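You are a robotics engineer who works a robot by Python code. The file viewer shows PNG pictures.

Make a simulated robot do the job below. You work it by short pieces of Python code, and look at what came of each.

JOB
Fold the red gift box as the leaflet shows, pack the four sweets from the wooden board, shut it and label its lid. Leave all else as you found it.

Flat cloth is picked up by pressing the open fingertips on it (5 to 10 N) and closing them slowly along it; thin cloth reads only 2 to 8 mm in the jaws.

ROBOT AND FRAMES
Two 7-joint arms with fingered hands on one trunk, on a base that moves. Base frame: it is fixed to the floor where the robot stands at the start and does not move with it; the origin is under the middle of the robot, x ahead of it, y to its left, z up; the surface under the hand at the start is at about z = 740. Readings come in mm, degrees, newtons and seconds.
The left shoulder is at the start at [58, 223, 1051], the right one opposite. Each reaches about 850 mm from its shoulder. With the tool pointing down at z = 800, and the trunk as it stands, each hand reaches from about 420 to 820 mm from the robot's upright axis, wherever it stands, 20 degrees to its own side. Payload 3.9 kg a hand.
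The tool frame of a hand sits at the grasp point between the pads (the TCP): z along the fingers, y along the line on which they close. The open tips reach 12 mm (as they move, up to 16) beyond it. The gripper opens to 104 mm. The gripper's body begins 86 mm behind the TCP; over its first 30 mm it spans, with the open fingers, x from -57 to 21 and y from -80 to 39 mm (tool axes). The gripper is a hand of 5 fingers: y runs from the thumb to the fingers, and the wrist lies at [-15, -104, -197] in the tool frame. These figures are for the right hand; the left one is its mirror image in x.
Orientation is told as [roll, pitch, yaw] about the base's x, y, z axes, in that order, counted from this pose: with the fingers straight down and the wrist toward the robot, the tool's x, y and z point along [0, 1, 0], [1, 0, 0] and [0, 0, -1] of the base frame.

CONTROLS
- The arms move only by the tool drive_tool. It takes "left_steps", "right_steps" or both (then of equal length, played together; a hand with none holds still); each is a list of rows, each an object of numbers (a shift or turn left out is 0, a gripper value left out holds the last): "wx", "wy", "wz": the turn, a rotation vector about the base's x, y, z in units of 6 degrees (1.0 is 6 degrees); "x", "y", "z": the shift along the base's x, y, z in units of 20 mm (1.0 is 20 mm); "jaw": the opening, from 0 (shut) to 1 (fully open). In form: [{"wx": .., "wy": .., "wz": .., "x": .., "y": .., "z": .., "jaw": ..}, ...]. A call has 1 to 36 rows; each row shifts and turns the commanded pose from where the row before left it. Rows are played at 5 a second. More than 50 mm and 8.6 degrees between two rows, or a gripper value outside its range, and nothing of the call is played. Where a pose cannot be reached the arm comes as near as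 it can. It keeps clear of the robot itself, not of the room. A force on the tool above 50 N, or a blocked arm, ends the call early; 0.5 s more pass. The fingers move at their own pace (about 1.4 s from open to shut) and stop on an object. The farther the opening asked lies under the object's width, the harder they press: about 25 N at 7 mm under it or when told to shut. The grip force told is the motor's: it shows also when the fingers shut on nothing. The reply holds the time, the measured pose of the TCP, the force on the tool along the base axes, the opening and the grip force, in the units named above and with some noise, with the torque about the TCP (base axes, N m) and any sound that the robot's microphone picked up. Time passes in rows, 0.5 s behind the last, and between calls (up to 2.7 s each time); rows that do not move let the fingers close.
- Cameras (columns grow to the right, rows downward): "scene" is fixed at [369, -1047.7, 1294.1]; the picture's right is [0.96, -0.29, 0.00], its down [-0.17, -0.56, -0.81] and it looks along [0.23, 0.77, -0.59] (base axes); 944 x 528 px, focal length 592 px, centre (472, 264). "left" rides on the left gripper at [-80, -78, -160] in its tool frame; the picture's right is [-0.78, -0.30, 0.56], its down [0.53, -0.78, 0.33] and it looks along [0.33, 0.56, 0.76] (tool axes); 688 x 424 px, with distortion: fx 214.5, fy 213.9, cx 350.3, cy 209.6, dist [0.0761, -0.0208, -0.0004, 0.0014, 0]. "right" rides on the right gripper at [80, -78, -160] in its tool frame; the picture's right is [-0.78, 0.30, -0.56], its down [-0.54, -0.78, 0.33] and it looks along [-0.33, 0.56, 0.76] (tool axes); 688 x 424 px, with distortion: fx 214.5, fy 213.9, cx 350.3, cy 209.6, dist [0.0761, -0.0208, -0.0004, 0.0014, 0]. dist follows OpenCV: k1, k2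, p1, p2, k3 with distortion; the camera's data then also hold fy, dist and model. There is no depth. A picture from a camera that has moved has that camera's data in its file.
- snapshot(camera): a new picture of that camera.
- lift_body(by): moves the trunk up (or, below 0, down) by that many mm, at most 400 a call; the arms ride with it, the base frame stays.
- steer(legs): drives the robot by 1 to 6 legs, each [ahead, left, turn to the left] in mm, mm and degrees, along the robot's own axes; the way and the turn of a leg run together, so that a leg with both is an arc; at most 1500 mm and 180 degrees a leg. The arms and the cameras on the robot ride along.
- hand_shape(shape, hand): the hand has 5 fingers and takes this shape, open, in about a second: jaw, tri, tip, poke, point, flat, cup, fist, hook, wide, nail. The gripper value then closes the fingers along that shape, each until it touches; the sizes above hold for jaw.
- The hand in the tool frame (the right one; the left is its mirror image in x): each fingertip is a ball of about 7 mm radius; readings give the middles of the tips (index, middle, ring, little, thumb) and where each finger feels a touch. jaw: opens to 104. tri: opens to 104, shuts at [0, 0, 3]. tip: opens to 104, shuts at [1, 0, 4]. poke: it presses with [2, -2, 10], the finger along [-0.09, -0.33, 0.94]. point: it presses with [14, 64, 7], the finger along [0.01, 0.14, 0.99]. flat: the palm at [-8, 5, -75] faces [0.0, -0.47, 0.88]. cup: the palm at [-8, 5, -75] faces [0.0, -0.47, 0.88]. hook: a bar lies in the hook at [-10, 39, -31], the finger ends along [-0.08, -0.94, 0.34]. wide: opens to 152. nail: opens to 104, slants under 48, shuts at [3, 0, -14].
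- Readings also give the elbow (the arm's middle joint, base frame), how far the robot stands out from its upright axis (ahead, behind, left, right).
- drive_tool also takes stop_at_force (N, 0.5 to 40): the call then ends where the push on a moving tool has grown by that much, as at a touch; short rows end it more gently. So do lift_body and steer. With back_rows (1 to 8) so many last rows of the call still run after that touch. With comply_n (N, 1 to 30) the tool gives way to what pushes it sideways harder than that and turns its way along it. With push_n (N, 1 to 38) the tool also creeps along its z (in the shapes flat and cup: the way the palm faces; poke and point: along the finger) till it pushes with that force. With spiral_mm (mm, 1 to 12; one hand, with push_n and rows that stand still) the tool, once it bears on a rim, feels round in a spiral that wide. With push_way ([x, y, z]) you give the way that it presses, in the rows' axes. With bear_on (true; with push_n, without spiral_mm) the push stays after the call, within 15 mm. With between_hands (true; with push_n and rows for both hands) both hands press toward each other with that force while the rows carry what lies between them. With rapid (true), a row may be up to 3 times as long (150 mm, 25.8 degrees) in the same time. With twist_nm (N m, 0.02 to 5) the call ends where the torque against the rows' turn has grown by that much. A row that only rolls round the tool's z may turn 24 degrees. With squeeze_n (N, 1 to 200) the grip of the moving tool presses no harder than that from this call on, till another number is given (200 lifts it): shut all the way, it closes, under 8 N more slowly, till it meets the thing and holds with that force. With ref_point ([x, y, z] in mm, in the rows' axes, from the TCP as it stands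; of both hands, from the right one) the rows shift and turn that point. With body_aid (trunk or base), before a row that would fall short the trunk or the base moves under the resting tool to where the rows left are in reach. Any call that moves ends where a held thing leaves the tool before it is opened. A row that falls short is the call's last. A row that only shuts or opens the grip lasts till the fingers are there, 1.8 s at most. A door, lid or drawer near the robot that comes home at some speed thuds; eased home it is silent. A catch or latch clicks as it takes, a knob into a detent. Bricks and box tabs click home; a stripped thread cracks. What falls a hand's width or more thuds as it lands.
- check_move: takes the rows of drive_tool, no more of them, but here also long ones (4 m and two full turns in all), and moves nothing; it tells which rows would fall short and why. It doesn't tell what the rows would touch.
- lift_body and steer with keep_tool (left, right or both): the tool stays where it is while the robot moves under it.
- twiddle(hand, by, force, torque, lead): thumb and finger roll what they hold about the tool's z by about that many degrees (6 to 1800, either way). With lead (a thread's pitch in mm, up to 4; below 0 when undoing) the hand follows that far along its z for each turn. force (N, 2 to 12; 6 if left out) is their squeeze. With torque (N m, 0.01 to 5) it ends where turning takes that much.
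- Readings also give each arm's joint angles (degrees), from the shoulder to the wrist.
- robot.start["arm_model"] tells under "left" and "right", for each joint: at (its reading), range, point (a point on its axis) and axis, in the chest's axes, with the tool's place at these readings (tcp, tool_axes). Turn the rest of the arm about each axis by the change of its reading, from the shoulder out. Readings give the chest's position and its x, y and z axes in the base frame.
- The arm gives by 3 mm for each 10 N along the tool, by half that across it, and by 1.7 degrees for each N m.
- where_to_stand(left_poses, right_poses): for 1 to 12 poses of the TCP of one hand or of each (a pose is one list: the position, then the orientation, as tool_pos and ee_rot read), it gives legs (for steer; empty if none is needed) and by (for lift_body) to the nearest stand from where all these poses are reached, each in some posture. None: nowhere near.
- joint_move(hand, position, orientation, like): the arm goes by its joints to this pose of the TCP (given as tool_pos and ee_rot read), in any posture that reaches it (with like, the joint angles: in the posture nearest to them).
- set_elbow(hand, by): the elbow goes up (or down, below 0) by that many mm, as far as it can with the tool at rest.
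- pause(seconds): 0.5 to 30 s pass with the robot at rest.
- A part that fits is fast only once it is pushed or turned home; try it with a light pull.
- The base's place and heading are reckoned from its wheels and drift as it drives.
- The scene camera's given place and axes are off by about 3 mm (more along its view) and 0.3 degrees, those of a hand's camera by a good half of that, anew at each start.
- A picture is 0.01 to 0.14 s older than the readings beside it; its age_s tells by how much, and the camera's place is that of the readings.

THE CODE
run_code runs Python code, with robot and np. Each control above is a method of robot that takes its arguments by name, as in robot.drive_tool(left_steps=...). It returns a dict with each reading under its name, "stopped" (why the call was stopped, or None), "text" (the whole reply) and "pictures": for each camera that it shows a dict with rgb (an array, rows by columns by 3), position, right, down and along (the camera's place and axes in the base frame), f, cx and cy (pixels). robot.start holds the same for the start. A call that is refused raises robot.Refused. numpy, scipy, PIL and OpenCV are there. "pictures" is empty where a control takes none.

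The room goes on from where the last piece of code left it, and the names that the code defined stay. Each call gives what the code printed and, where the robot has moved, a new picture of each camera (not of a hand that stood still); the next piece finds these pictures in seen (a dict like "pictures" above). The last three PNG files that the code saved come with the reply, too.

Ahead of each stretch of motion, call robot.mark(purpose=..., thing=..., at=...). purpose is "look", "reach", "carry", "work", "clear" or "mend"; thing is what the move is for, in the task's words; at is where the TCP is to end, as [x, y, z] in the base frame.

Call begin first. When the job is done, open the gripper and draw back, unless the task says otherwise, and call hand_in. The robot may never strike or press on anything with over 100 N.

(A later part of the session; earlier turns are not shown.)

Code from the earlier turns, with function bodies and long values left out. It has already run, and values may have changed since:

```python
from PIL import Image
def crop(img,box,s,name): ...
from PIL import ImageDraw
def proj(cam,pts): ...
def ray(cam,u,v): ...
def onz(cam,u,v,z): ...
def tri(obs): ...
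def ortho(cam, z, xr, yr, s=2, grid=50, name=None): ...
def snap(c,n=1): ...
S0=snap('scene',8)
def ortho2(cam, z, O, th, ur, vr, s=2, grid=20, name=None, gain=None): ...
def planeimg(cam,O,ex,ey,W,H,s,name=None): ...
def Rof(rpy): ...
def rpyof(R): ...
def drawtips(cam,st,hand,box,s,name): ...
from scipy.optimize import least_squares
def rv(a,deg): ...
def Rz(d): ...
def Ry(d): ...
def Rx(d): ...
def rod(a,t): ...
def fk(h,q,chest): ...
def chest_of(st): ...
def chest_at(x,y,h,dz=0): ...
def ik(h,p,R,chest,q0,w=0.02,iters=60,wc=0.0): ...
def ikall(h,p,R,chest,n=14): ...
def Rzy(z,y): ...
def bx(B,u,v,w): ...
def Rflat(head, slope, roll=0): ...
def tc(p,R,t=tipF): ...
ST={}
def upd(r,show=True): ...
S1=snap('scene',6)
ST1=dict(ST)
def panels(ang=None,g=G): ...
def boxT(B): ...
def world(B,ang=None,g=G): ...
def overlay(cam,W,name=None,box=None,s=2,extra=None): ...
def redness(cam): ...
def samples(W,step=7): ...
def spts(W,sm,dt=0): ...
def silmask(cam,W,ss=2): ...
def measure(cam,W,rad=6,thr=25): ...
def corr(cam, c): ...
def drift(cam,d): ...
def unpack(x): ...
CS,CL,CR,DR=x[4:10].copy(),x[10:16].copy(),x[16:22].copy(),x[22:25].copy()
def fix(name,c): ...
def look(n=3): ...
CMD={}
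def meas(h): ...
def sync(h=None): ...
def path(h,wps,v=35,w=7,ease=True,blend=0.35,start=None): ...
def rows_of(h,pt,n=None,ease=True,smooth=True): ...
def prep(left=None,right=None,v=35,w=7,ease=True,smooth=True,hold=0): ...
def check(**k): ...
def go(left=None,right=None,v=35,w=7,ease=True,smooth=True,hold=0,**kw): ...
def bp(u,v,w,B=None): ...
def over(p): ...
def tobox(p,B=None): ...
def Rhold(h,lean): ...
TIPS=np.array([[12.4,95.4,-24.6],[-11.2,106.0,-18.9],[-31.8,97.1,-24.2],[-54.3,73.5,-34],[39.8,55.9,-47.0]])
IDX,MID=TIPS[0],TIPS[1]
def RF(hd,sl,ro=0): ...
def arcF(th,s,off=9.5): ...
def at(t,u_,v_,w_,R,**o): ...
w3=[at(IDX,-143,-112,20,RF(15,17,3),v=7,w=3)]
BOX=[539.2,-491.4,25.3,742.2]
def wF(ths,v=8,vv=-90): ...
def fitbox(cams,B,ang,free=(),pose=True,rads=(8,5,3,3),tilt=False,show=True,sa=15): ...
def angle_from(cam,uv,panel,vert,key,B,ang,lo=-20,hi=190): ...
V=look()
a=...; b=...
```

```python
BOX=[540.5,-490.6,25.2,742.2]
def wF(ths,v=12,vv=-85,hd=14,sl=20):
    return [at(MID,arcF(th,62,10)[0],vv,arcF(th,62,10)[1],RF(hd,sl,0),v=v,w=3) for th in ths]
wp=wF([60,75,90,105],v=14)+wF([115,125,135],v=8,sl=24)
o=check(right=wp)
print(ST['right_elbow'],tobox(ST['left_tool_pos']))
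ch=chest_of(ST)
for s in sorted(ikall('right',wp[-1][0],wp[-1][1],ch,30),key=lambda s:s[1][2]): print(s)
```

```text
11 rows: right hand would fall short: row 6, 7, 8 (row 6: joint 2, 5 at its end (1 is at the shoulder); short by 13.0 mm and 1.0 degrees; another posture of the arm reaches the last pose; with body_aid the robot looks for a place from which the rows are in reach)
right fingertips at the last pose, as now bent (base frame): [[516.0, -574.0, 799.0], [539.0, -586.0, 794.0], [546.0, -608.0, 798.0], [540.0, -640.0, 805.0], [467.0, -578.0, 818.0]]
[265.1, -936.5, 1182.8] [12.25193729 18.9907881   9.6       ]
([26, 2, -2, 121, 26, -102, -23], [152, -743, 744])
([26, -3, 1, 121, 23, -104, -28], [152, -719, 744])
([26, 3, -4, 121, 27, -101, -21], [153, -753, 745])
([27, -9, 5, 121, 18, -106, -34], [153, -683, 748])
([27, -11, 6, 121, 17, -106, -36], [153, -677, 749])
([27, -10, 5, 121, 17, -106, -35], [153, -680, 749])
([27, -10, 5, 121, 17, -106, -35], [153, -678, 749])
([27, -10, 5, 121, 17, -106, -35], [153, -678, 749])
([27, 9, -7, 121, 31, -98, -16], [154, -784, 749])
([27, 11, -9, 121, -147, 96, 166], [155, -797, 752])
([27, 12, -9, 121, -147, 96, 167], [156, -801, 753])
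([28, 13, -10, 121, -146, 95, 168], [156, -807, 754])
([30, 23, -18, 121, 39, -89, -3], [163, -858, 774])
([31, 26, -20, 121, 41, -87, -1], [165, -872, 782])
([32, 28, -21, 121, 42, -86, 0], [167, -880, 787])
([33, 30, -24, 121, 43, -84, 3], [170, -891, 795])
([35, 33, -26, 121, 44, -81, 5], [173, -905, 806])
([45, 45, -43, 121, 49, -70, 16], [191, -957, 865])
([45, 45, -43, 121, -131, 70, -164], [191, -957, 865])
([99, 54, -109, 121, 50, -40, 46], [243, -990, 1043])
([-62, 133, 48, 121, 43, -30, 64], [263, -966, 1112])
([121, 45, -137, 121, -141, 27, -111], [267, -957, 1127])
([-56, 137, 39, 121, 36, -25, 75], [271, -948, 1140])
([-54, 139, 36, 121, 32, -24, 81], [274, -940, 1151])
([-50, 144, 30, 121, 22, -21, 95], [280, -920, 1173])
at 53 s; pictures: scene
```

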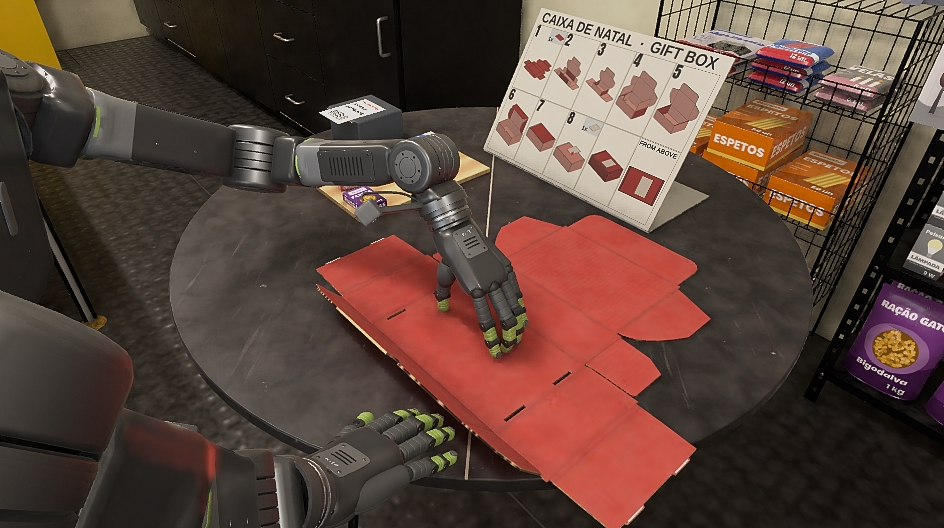

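```python
for hd,sl,vv in((25,20,-90),(28,15,-92),(20,12,-90),(30,20,-92)):
    wp=wF([60,75,90,105],v=14,vv=vv,hd=hd,sl=sl)+wF([115,125,135],v=8,vv=vv,hd=hd,sl=sl)
    print(hd,sl);o=check(right=wp)
    p,R=wp[-1][:2];print([tobox(p+R@t).round().tolist() for t in TIPS])
```

```text
25 20
13 rows: every row is in reach
right fingertips at the last pose, as now bent (base frame): [[516.0, -584.0, 798.0], [541.0, -590.0, 795.0], [552.0, -611.0, 798.0], [551.0, -646.0, 801.0], [468.0, -597.0, 815.0]]
[[-62.0, -73.0, 54.0], [-42.0, -90.0, 50.0], [-42.0, -113.0, 54.0], [-54.0, -144.0, 60.0], [-112.0, -66.0, 71.0]]
28 15
14 rows: every row is in reach
right fingertips at the last pose, as now bent (base frame): [[517.0, -587.0, 797.0], [542.0, -592.0, 794.0], [554.0, -612.0, 796.0], [554.0, -647.0, 796.0], [468.0, -604.0, 810.0]]
[[-63.0, -77.0, 53.0], [-42.0, -92.0, 50.0], [-41.0, -115.0, 53.0], [-52.0, -147.0, 57.0], [-114.0, -73.0, 66.0]]
20 12
12 rows: every row is in reach
right fingertips at the last pose, as now bent (base frame): [[517.0, -582.0, 797.0], [541.0, -590.0, 795.0], [550.0, -612.0, 796.0], [546.0, -646.0, 797.0], [466.0, -593.0, 807.0]]
[[-61.0, -72.0, 52.0], [-42.0, -90.0, 50.0], [-44.0, -113.0, 53.0], [-60.0, -143.0, 55.0], [-112.0, -61.0, 63.0]]
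30 20
14 rows: every row is in reach
right fingertips at the last pose, as now bent (base frame): [[517.0, -587.0, 798.0], [542.0, -592.0, 795.0], [555.0, -612.0, 798.0], [557.0, -645.0, 803.0], [470.0, -606.0, 815.0]]
[[-63.0, -77.0, 54.0], [-42.0, -92.0, 50.0], [-40.0, -115.0, 54.0], [-50.0, -146.0, 60.0], [-113.0, -75.0, 71.0]]
at 55 s; pictures: scene
```

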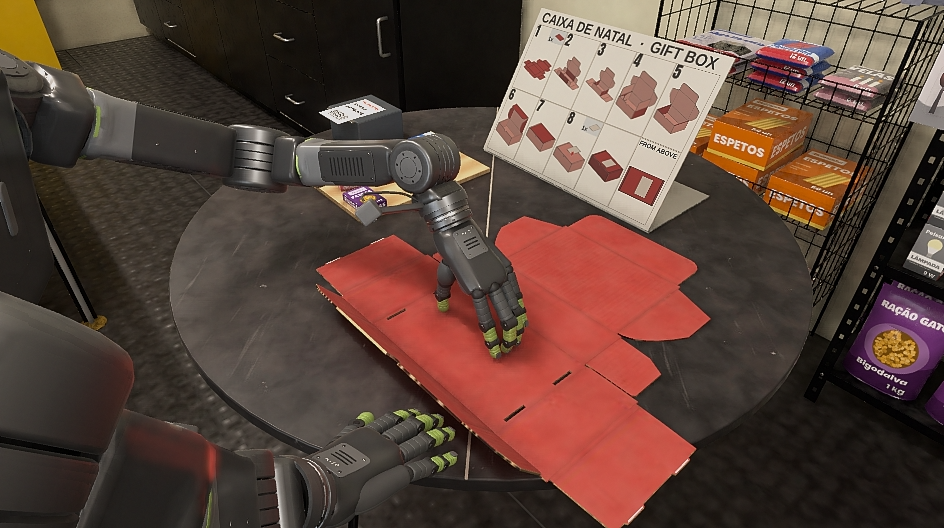

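```python
wp=wF([60,75,90,105],v=13,vv=-88,hd=20,sl=13)+wF([115,125,136],v=8,vv=-88,hd=20,sl=13)
robot.mark(purpose='work',thing='front wall of the red gift box',at=wp[-1][0].round().tolist())
r=go(right=wp,hold=3)
V=look();b,a=fitbox(list(V.values()),BOX,{'F':132},['F'])
overlay(V['scene'],world(b,{'F':132}),'a.png',box=(290,200,600,528),s=3.5);overlay(V['left'],world(b,{'F':132}),'b.png',box=(250,0,688,424),s=2.6);
print(tobox(np.array(ST['right_tool_pos'])+meas('right')[1]@np.array(ST['right_fingertips'][1]),b))
```

```text
t 59.0 stopped: None
  left [542.7, -468.6, 753.6] [-0.2, -1.6, -66.4] F [1.9, 0.7, 14.4] M [-0.11, -0.15, -0.01] gap 94.2 0.1 q [64, 26, -54, 86, 70, -68, -22]
  right [464.5, -647.7, 748.8] [-0.2, -15.5, 45.3] F [-2.5, -1.1, 2.6] M [0.18, -0.29, 0.0] gap 95.9 0.1 q [-55, 141, 25, 119, 147, 22, -44]
  > left_mean force: [1.0, 1.19, 14.42]
  > left_touch: [-, [10.9, 61.4, 12.4], -, -, [-3.9, -63.3, 8.0]]
  > right_mean force: [-2.01, -1.08, 1.04]
  > right_touch: [-, [-11.7, 112.8, -20.5], [-35.3, 102.5, -21.4], -, -]
  > right joints allow a turn about the tool's z of: [10.0, -20.0]
   right rows 16 off [-0.1  1.1  2.4] 0.4
fit [ 540.2 -490.6   25.3  742.2    0.     0. ] {'F': 133.2} n [261, 112, 168] res 0.3
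a.png box (290, 200, 600, 528) scale 3.5
b.png box (250, 0, 688, 424) scale 2.6
[-39.36764204 -86.26108857  59.71494449]
at 61 s; pictures: scene, right, a.png, b.png
```

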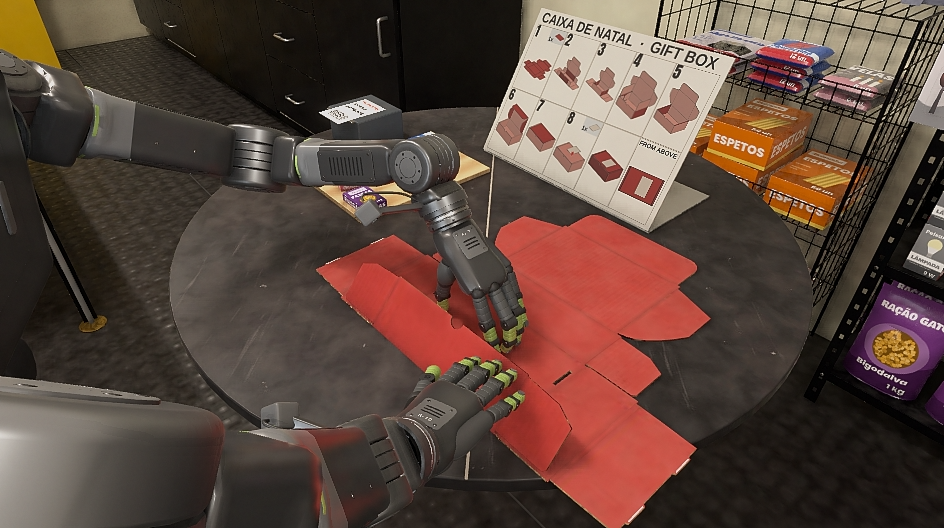

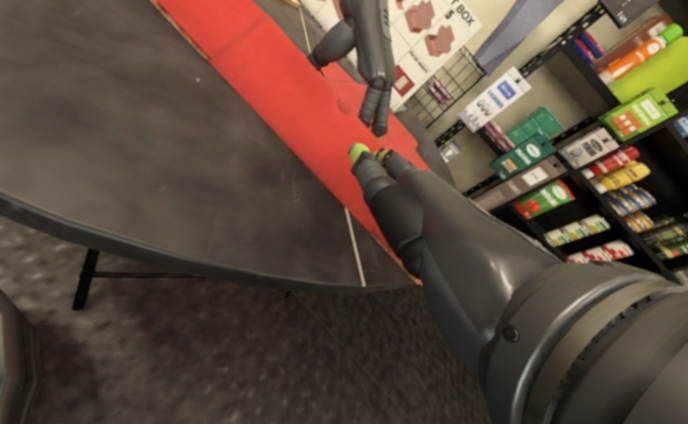

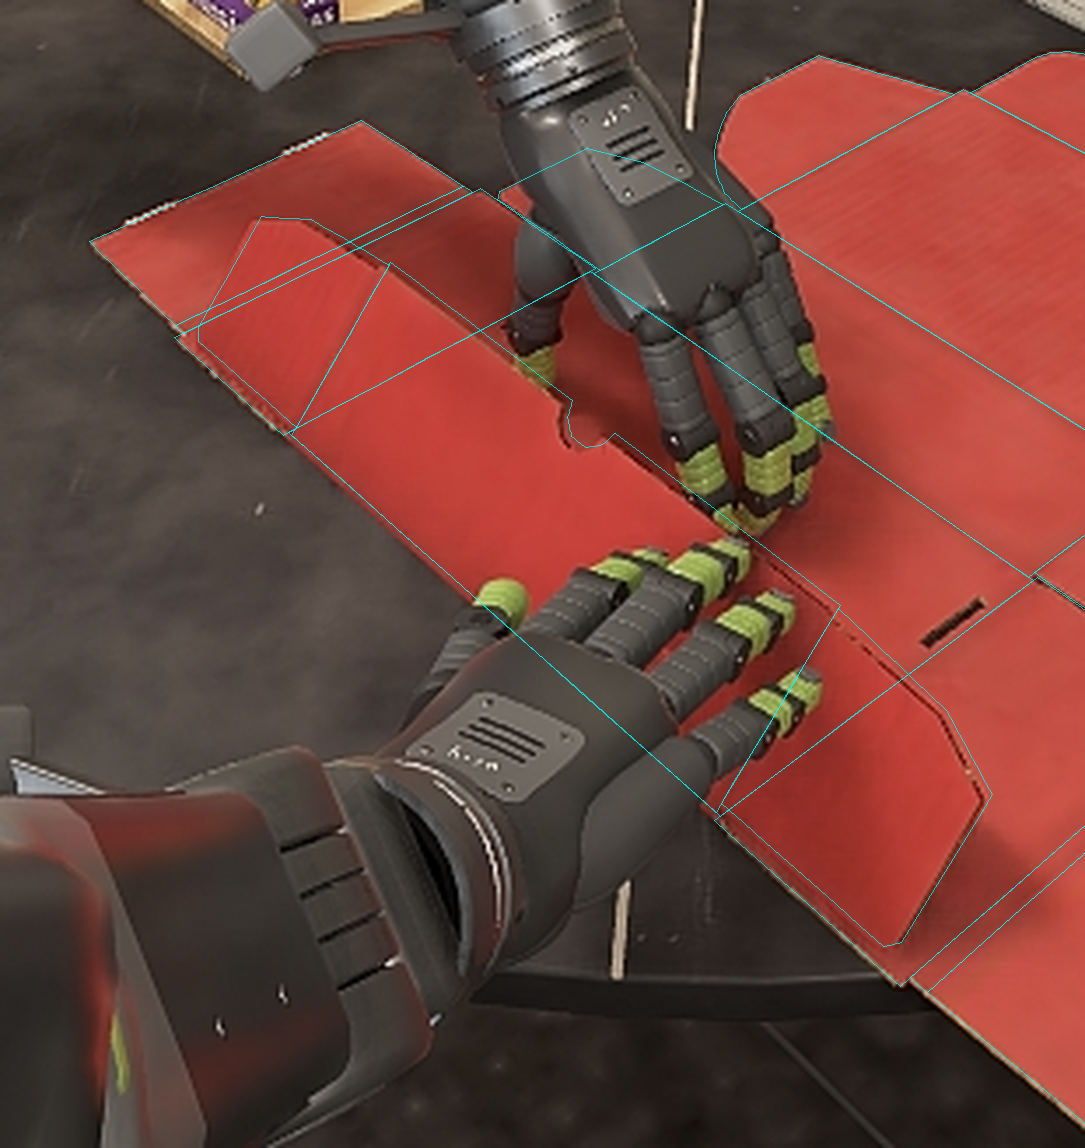

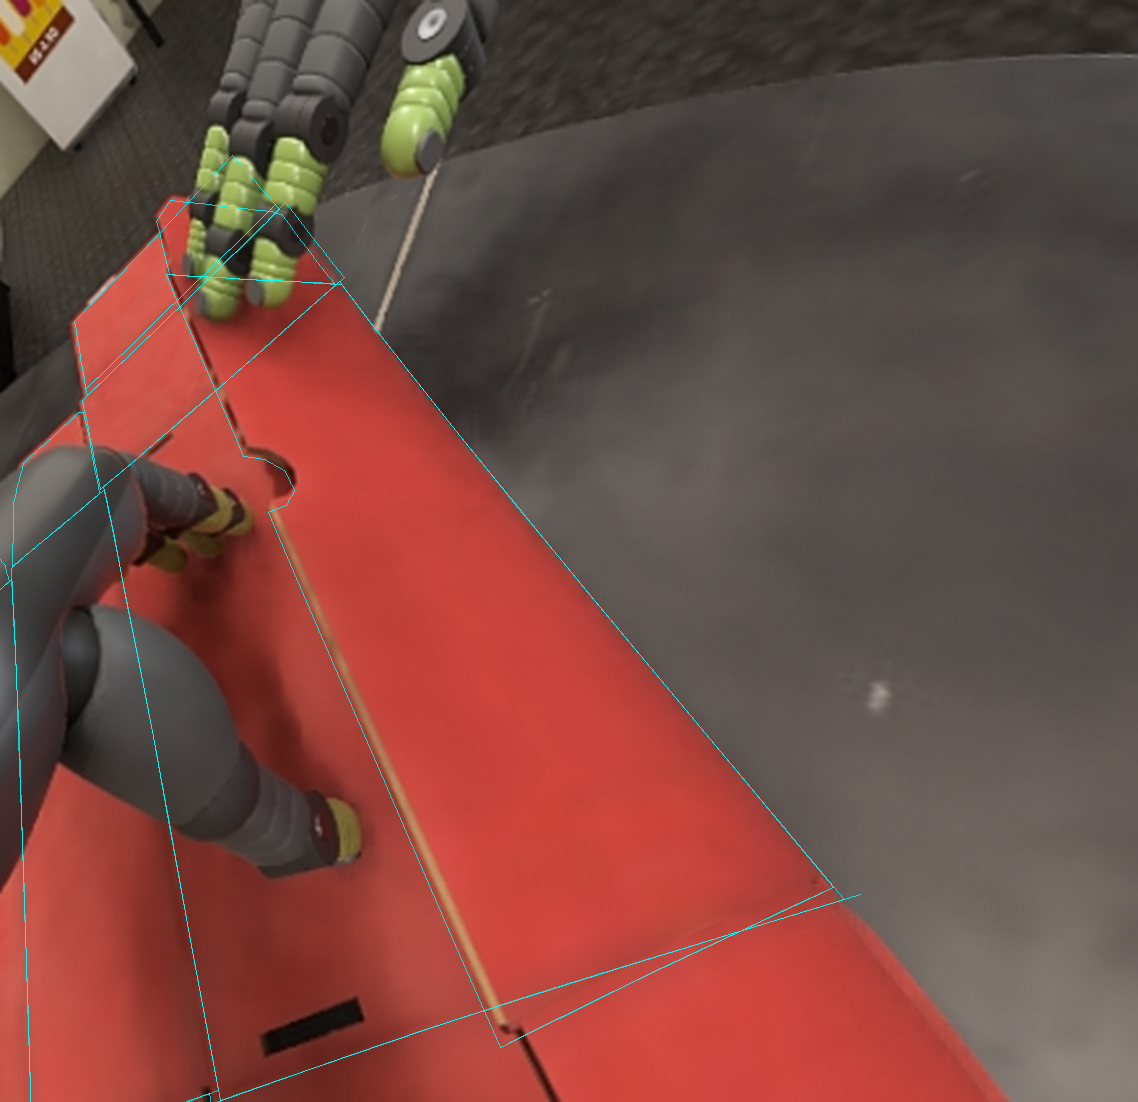

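```python
wp=wF([120,105,90,72],v=14,vv=-88,hd=21,sl=13)
robot.mark(purpose='clear',thing='front wall of the red gift box',at=wp[-1][0].round().tolist())
r=go(right=wp,hold=1)
V=look()
for F in(75,83): b,a=fitbox(list(V.values()),BOX,{'F':F},['F'])
overlay(V['scene'],world(b,{'F':83}),'a.png',box=(290,200,600,528),s=3.5);overlay(V['left'],world(b,{'F':83}),'b.png',box=(250,0,688,424),s=2.6);
```

```text
t 62.7 stopped: None
  left [542.6, -468.3, 753.5] [-0.3, -1.5, -66.3] F [0.8, 1.3, 13.9] M [-0.04, -0.11, -0.05] gap 94.2 0.2 q [64, 26, -54, 87, 70, -68, -21]
  right [403.6, -678.9, 752.7] [0.1, -15.0, 45.7] F [-0.7, -0.3, 0.9] M [0.0, -0.01, -0.01] gap 95.9 0.1 q [-48, 132, 16, 130, 145, 24, -50]
  > left_touch: [-, [11.9, 61.9, 11.3], -, -, [-4.1, -62.8, 7.9]]
  > right joints allow a turn about the tool's z of: [20.0, -150.0]
   right rows 7 off [-2.  -0.6  0.7] 0.5
fit [ 539.4 -490.9   25.4  742.2    0.     0. ] {'F': 74.6} n [298, 87, 135] res 0.49
fit [ 539.3 -490.9   25.4  742.2    0.     0. ] {'F': 74.6} n [300, 86, 136] res 0.5
a.png box (290, 200, 600, 528) scale 3.5
b.png box (250, 0, 688, 424) scale 2.6
at 65 s; pictures: scene, right, a.png, b.png
```

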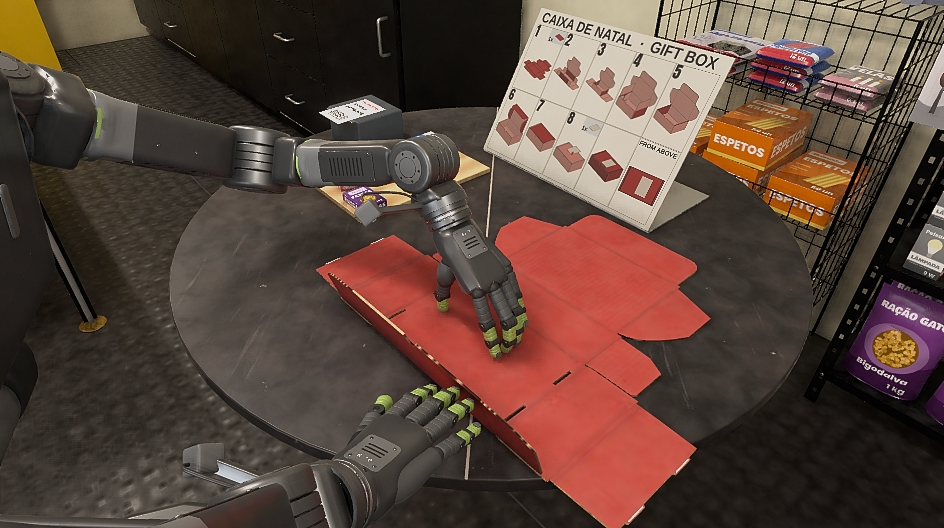

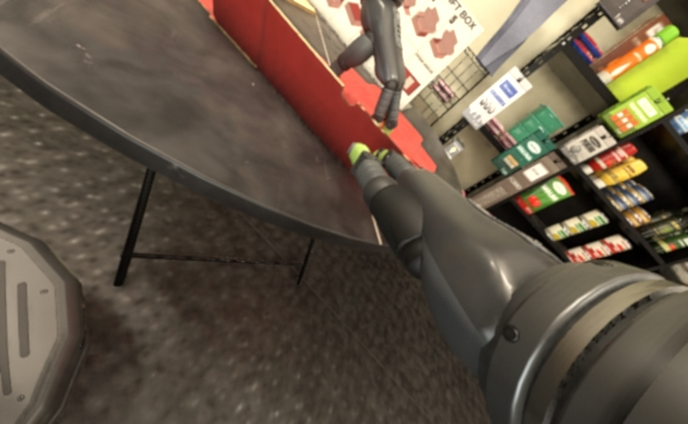

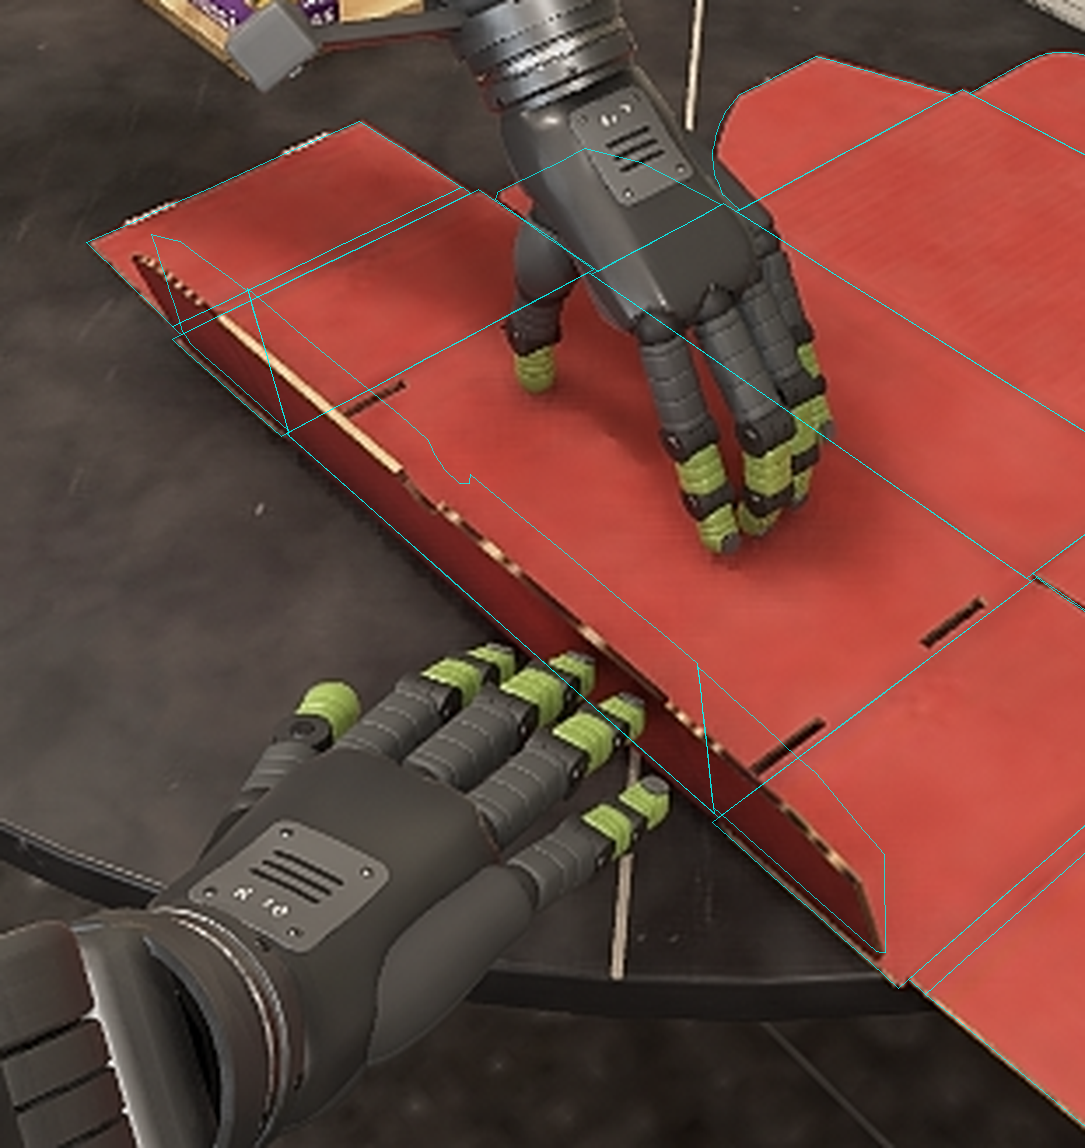

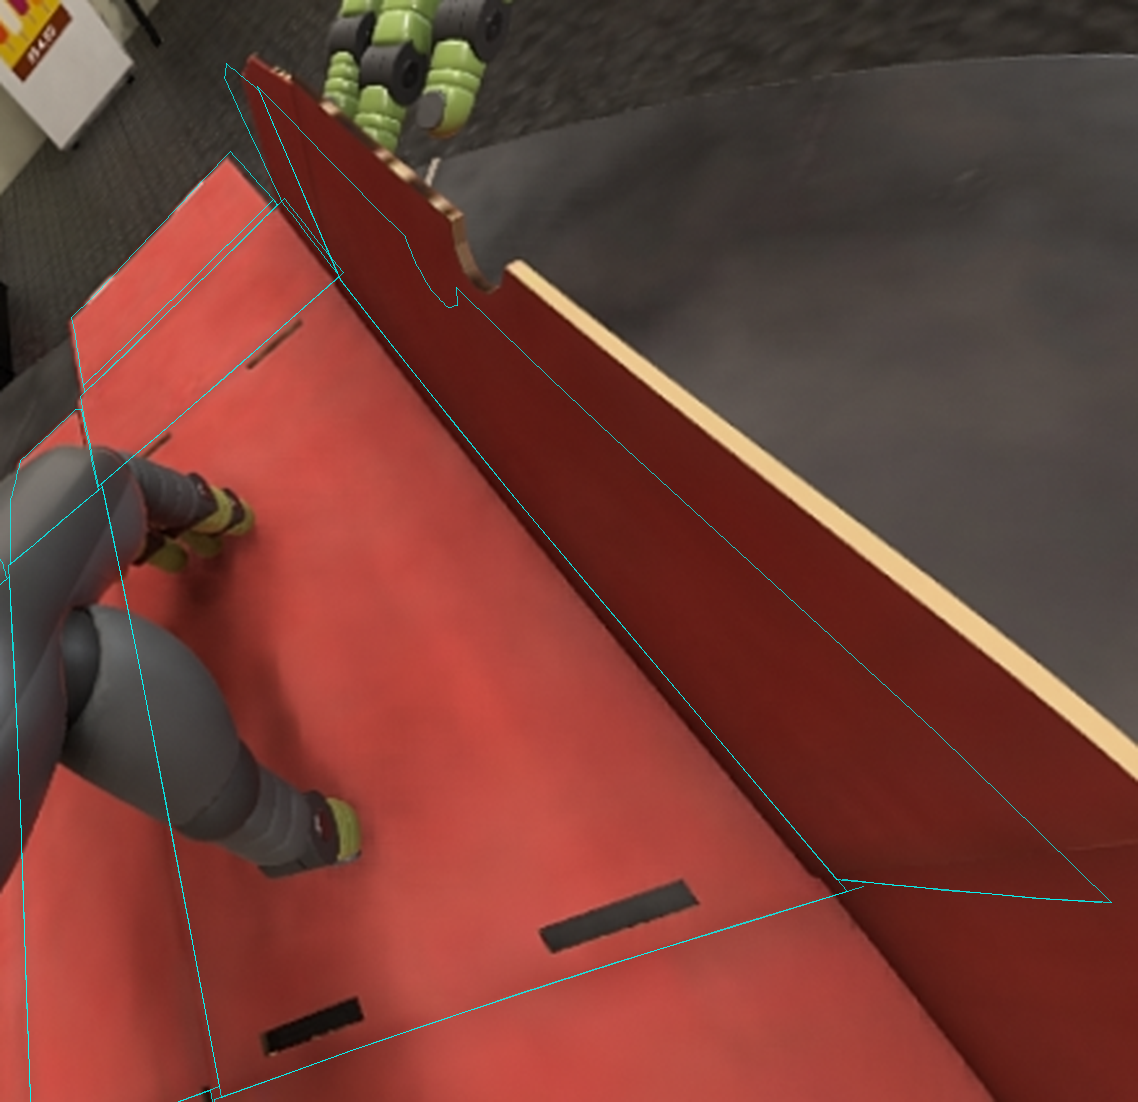

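```python
BOX=[540,-490.8,25.3,742.2]
wp=wF([90,105,120],v=16,vv=-86,hd=20,sl=14)+wF([135,146,156],v=10,vv=-84,hd=20,sl=17)
o=check(right=wp)
robot.mark(purpose='work',thing='front wall of the red gift box',at=wp[-1][0].round().tolist())
r=go(right=wp,hold=3)
V=look();b,a=fitbox(list(V.values()),BOX,{'F':149},[])
overlay(V['scene'],world(b,{'F':149}),'a.png',box=(290,200,600,528),s=3.5);overlay(V['left'],world(b,{'F':149}),'b.png',box=(250,0,688,424),s=2.6);
```

```text
8 rows: every row is in reach
right fingertips at the last pose, as now bent (base frame): [[528.0, -570.0, 781.0], [552.0, -577.0, 777.0], [562.0, -600.0, 780.0], [558.0, -633.0, 784.0], [478.0, -580.0, 795.0]]
t 69.3 stopped: None
  left [541.4, -468.5, 752.8] [-0.3, -1.3, -66.0] F [2.0, -0.6, 13.3] M [0.16, -0.04, 0.12] gap 93.0 0.1 q [64, 26, -54, 87, 70, -68, -21]
  right [472.5, -640.9, 742.3] [-0.3, -12.5, 45.3] F [-6.5, -3.2, 4.1] M [0.42, -0.75, 0.01] gap 95.9 0.0 q [-55, 145, 25, 116, 152, 20, -45]
  > left_mean force: [1.59, 0.67, 14.03]
  > left_touch: [-, [11.1, 61.5, 10.7], -, -, [-3.4, -61.5, 8.4]]
  > right_mean force: [-5.96, -3.83, 6.56]
  > right_touch: [-, [-14.1, 115.2, -23.3], [-35.0, 102.2, -20.5], -, -]
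  > right joints allow a turn about the tool's z of: [0.0, -70.0]
   right rows 11 off [-1.5  0.3  4.9] 1.4
fit [ 543.7 -488.4   26.1  742.2    0.     0. ] {} n [262, 102, 110] res 0.58
a.png box (290, 200, 600, 528) scale 3.5
b.png box (250, 0, 688, 424) scale 2.6
at 71 s; pictures: scene, right, a.png, b.png
```

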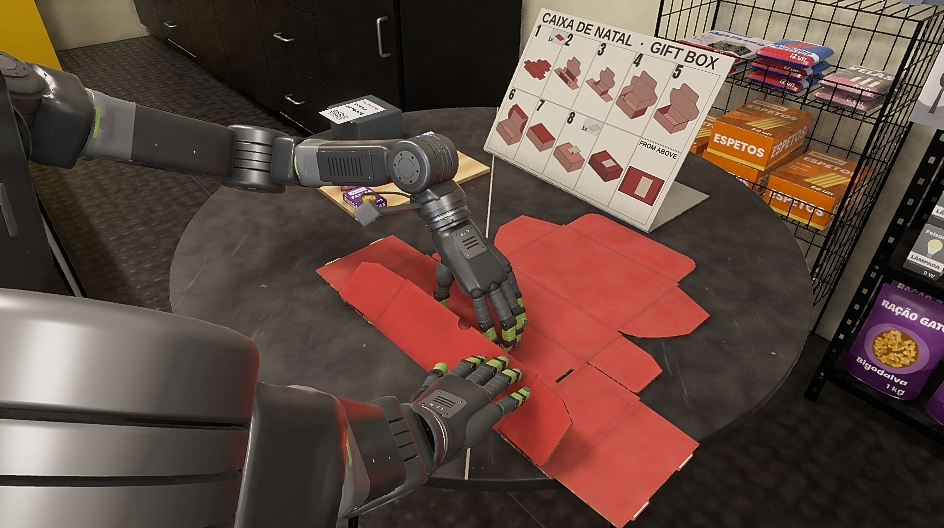

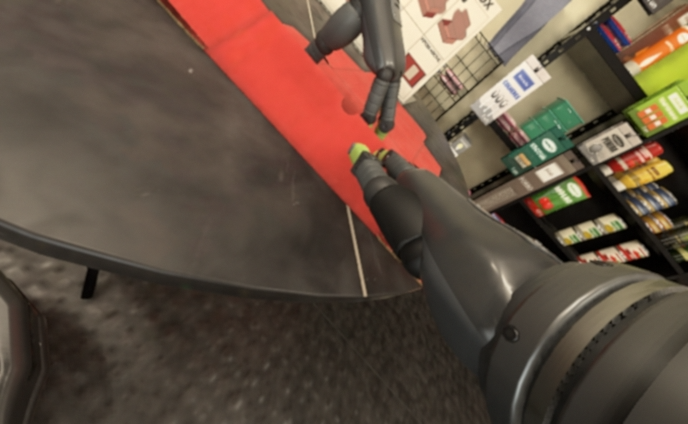

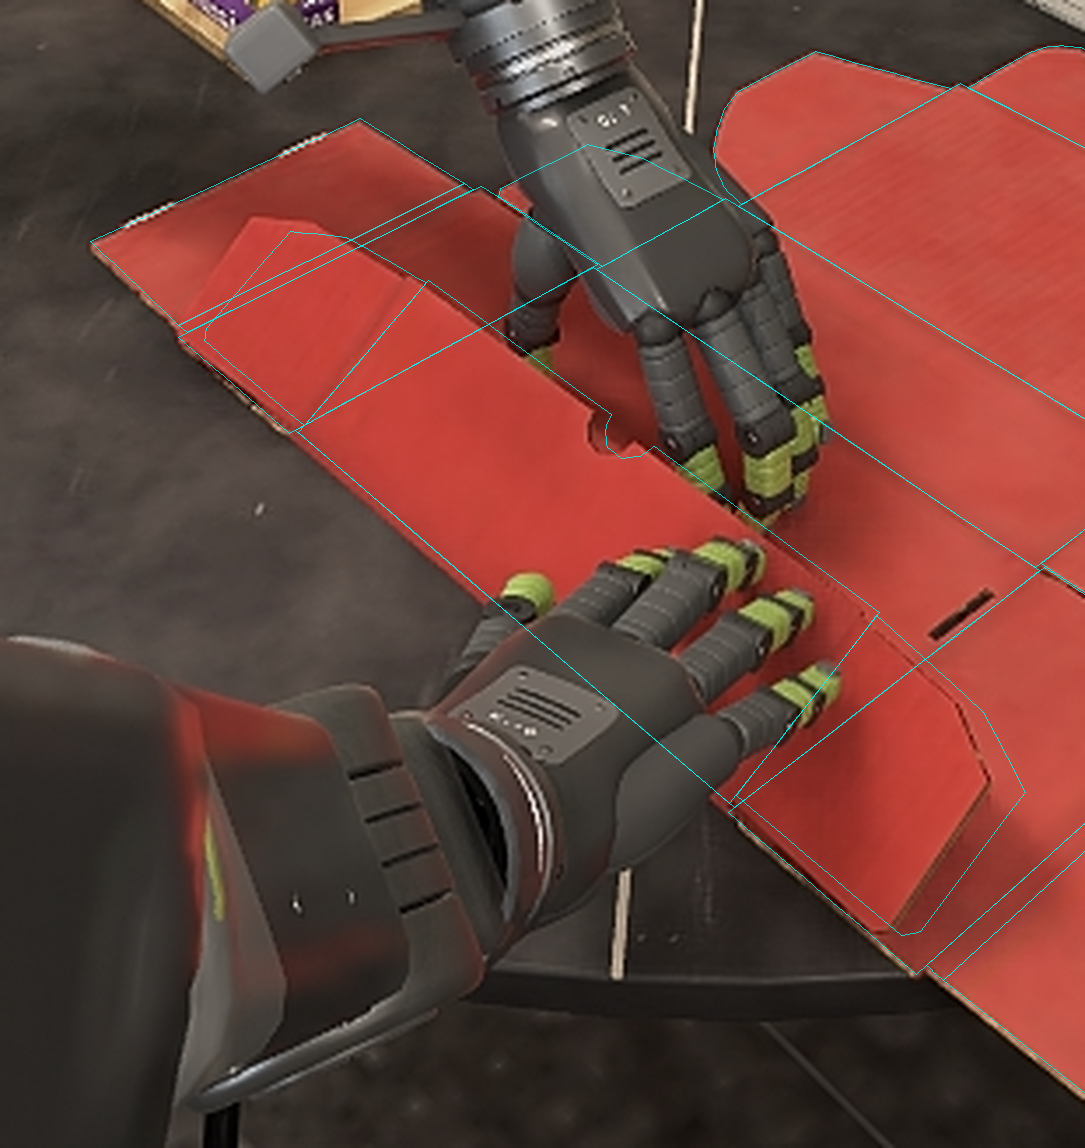

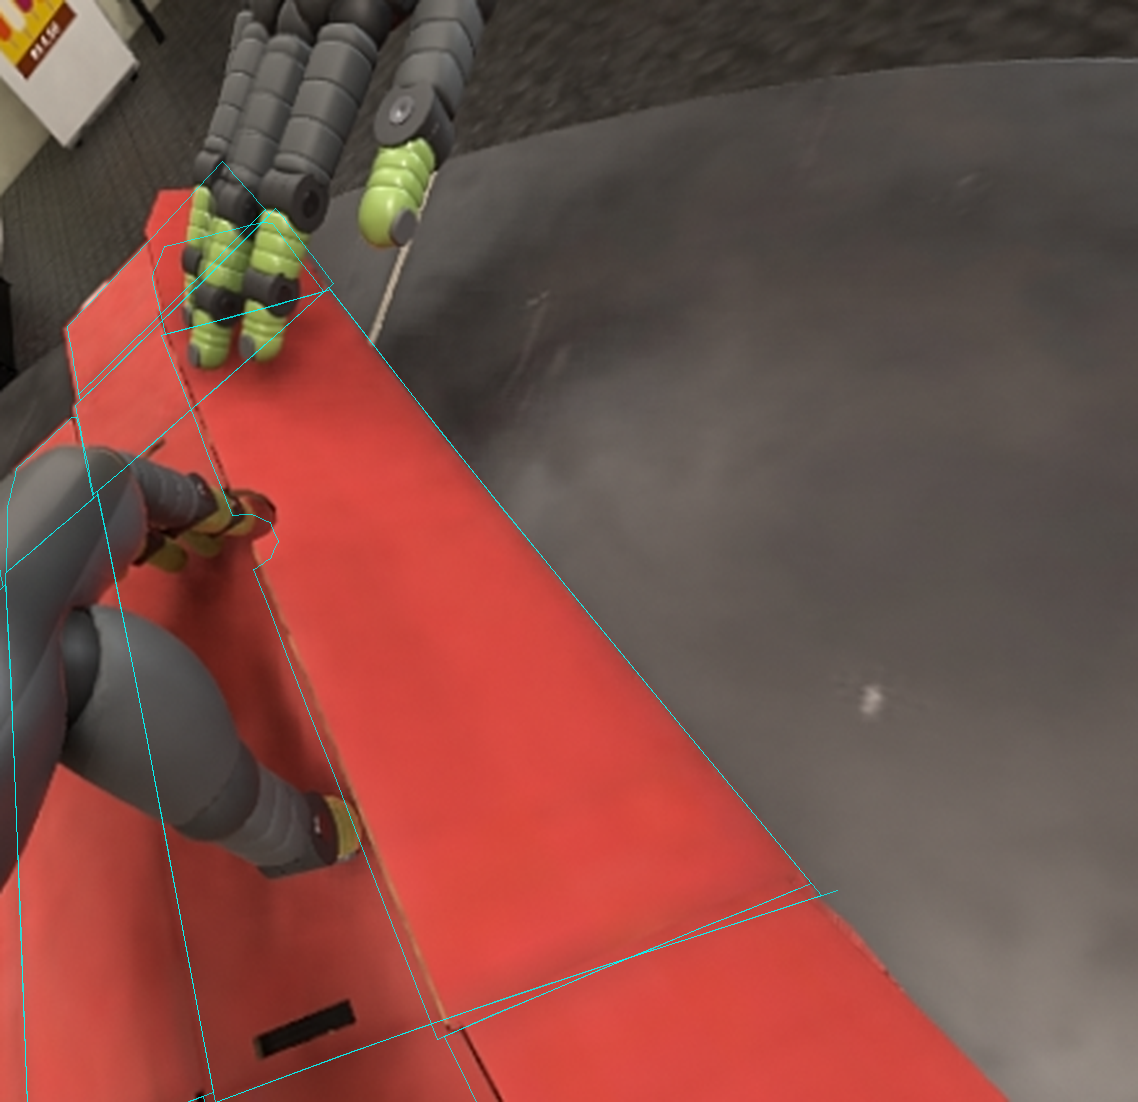

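```python
BOX=[543.7,-488.4,26.1,742.2]
wp=wF([130,112,95],v=14,vv=-88,hd=21,sl=14)+[at(MID,-125,-105,62,RF(26,14),v=20,w=4)]
robot.mark(purpose='clear',thing='front wall of the red gift box',at=wp[-1][0].round().tolist())
r=go(right=wp,hold=1)
V=look()
b,a=fitbox(list(V.values()),BOX,{'F':82},['F','eFL','eFR'])
overlay(V['scene'],world(b,a),'a.png',box=(290,200,600,528),s=3.5);overlay(V['left'],world(b,a),'b.png',box=(250,0,688,424),s=2.6);
```

```text
t 73.6 stopped: None
  left [541.6, -468.6, 752.9] [-0.3, -1.5, -65.9] F [0.6, 1.0, 13.8] M [-0.09, -0.13, 0.16] gap 93.1 0.1 q [64, 26, -54, 87, 70, -68, -21]
  right [406.5, -707.0, 762.9] [-0.2, -13.9, 51.8] F [0.7, 0.2, 0.3] M [-0.01, 0.02, -0.02] gap 95.9 0.1 q [-45, 122, 18, 126, 136, 7, -50]
  > left_touch: [-, [11.3, 61.7, 10.4], -, -, [-4.3, -62.0, 8.0]]
  > right joints allow a turn about the tool's z of: [40.0, -200.0]
   right rows 9 off [-2.   1.3  2.1] 0.4
fit [ 542.3 -489.9   26.2  742.2    0.     0. ] {'F': 81.2, 'eFL': -4.2, 'eFR': 1.0} n [309, 85, 166] res 0.53
a.png box (290, 200, 600, 528) scale 3.5
b.png box (250, 0, 688, 424) scale 2.6
at 75 s; pictures: scene, right, a.png, b.png
```

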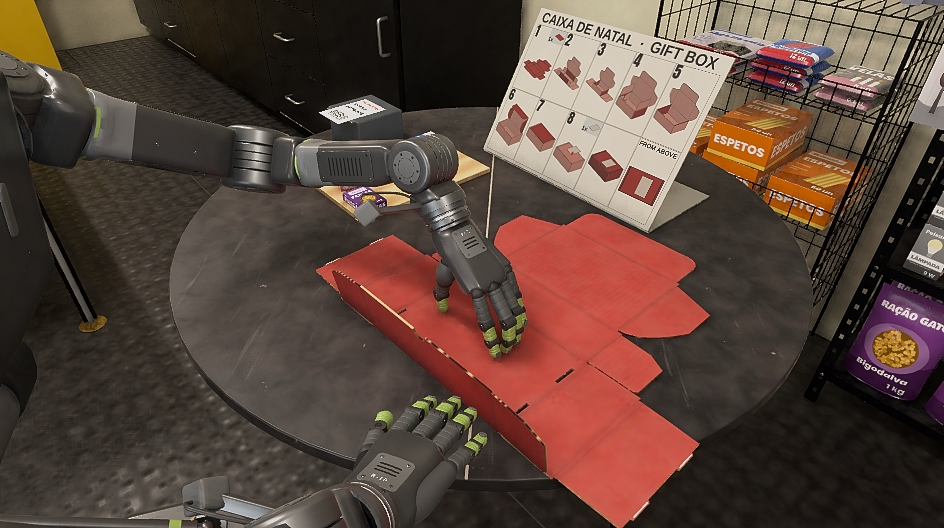

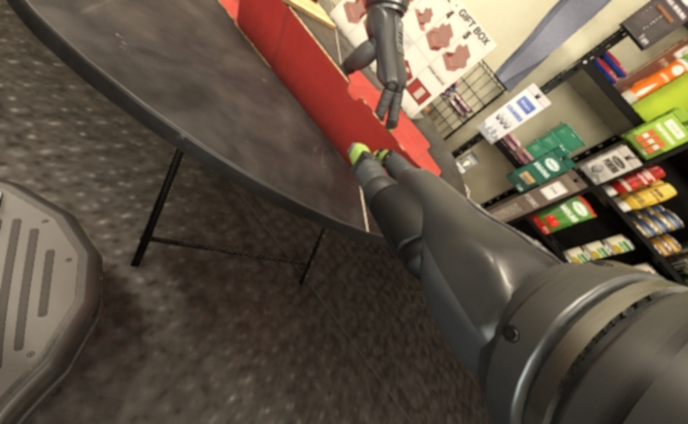

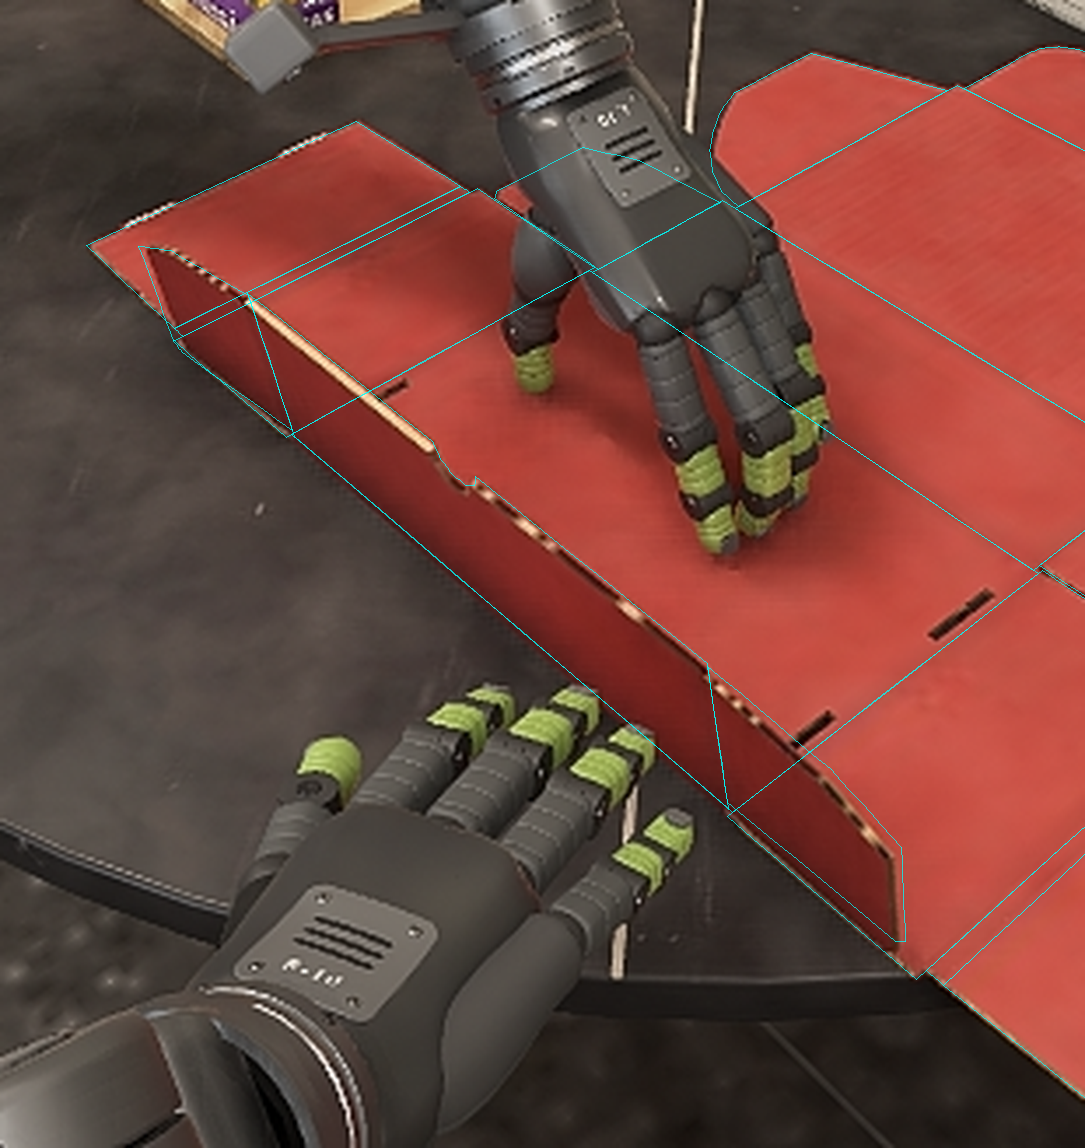

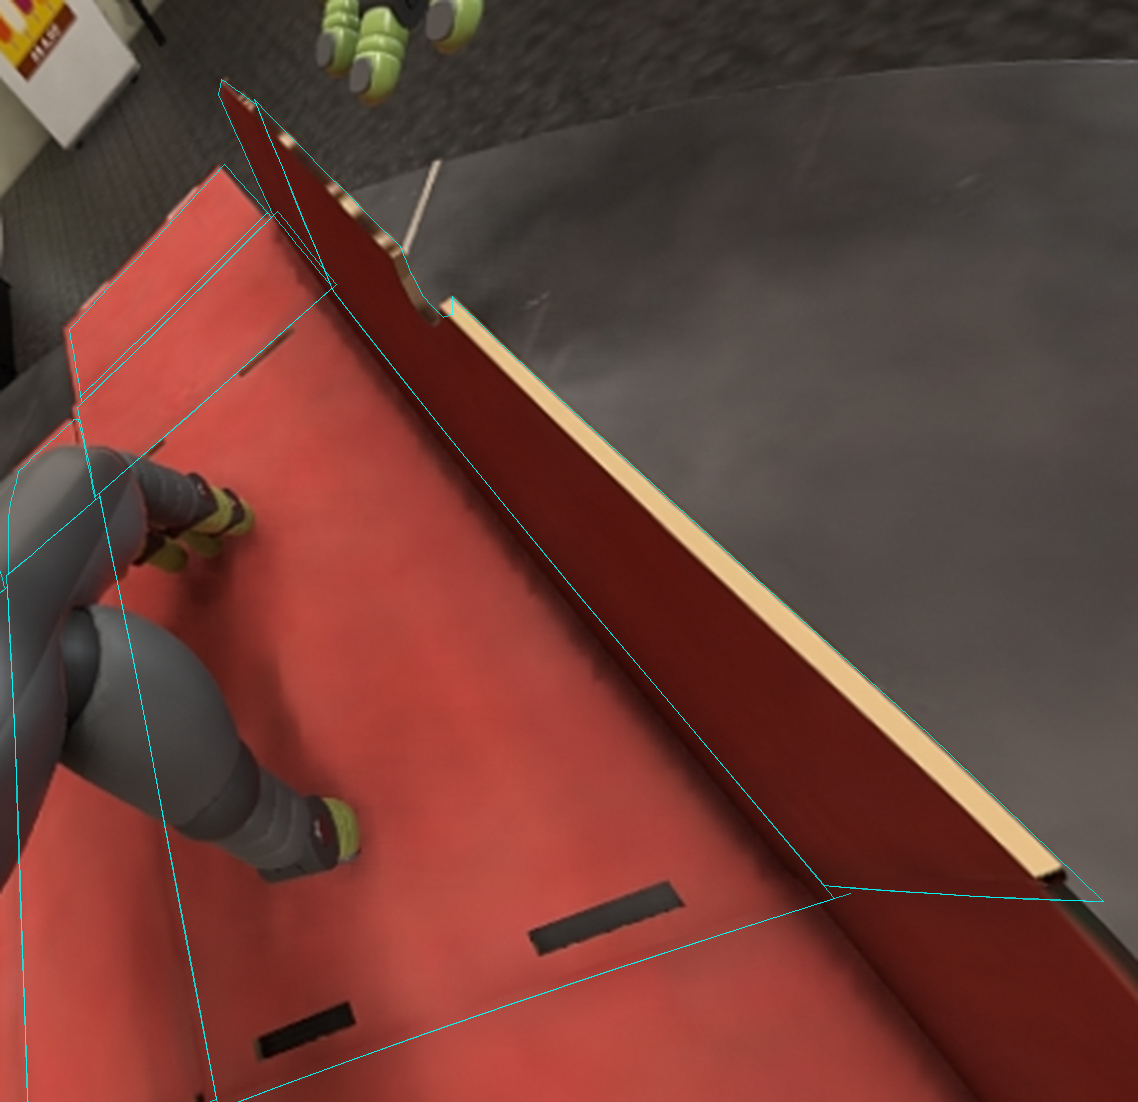

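```python
BOX=[542.3,-489.9,26.2,742.2];ANG={'F':81}
MCP=np.array([[11,22,-78],[-11,30,-76],[-31,22,-80],[-48,6,-84.]])
def body_caps():
    c=[]
    for x,e in((8,(8,18,-82)),(-11,(-11,26,-81)),(-30,(-30,18,-85)),(-43,(-46,0,-86))):
        c.append(('palm',np.array([x*0.7-6,-45,-116.]),np.array(e,float),15))
    c.append(('heel',np.array([-5,-48,-106.]),np.array([-28,-48,-106.]),22))
    c.append(('flange',np.array([-15,-64,-143.]),np.array([-15,-80,-165.]),39))
    c.append(('wrist',np.array([-15,-104,-197.]),np.array([-15,-104,-197.1]),56))
    c.append(('cam',np.array([82,-84,-168.]),np.array([82,-84,-168.1]),23))
    c.append(('camarm',np.array([70,-84,-166.]),np.array([15,-70,-150.]),8))
    return c
def flat_caps():
    c=body_caps()
    for n,m,t in zip('IMRL',MCP,TIPS[:4]):
        c.append((n+'p',m,(m+t)/2,10));c.append((n,(m+t)/2,t,8.7))
    tb=np.array([14,-30,-98.]);tm=np.array([34,18,-68.])
    c+=[('Tb',tb,tm,14),('T',tm,TIPS[4],9.5)]
    return c
def jaw_caps(g,tips=None):
    c=body_caps()
    to=np.array([[6,59,3],[-11,59,4],[-28,60,0],[-43,57,-19],[0,-60,2.]]);ts=np.array([[6,7,4],[-11,7,4],[-27,8,0],[-42,10,-12],[0,-8,3.]])
    tp=ts+(to-ts)*g if tips is None else np.array(tips)
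    for n,m,t,L1,L2 in zip('IMRL',MCP,tp[:4],(49,54,50,44),(44,47,45,40)):
        d=t-m;D=np.linalg.norm(d);d/=D;D=min(D,L1+L2-.5);a=(L1*L1-L2*L2+D*D)/(2*D);hh=np.sqrt(max(L1*L1-a*a,0))
        o=np.array([0,1,0.]);o=o-d*(o@d);o/=np.linalg.norm(o);k=m+a*d+hh*o
        c.append((n+'p',m,k,10));c.append((n,k,t,8.5))
    tb=np.array([2,-32,-92.]);t=tp[4];tm=tb+(t-tb)*0.5+np.array([0,-2-12*(1-g),0])
    c+=[('Tb',tb,tm,14.5),('T',tm,t,9)]
    return c
def place(caps,h,p,R):
    m=np.array([-1,1,1.]) if h=='left' else np.ones(3)
    return [(n,p+R@(a*m),p+R@(b*m),r) for n,a,b,r in caps]
def drawcaps(cam,caps,box,s,name):
    im=Image.fromarray(cam['rgb']).crop(box);im=im.resize((int(im.width*s),int(im.height*s)),Image.LANCZOS);d=ImageDraw.Draw(im,'RGBA')
    for n,a,b,r in caps:
        for t in np.linspace(0,1,4):
            q=a+(b-a)*t;uv=(proj(cam,q)-box[:2])*s;rr=r*cam['f']/((q-cam['position'])@cam['along'])*s
            if np.isfinite(uv).all() and rr>0: d.ellipse([uv[0]-rr,uv[1]-rr,uv[0]+rr,uv[1]+rr],outline=(0,255,255,150))
    im.save(name)
cp=place(flat_caps(),'right',*meas('right'))+place(jaw_caps(0.92),'left',*meas('left'))
drawcaps(V['scene'],cp,(150,110,600,528),3,'a.png')
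drawcaps(fix('scene',S1),place(jaw_caps(1),'left',np.array(ST1['left_tool_pos']),Rof(ST1['left_ee_rot'])),(300,0,620,280),4,'b.png')
drawcaps(corr(S0,CS),place(jaw_caps(1),'right',np.array(robot.start['right_tool_pos']),Rof(robot.start['right_ee_rot'])),(60,90,350,320),4.5,'c.png')
```

```text
at 75 s; pictures: a.png, b.png, c.png
```

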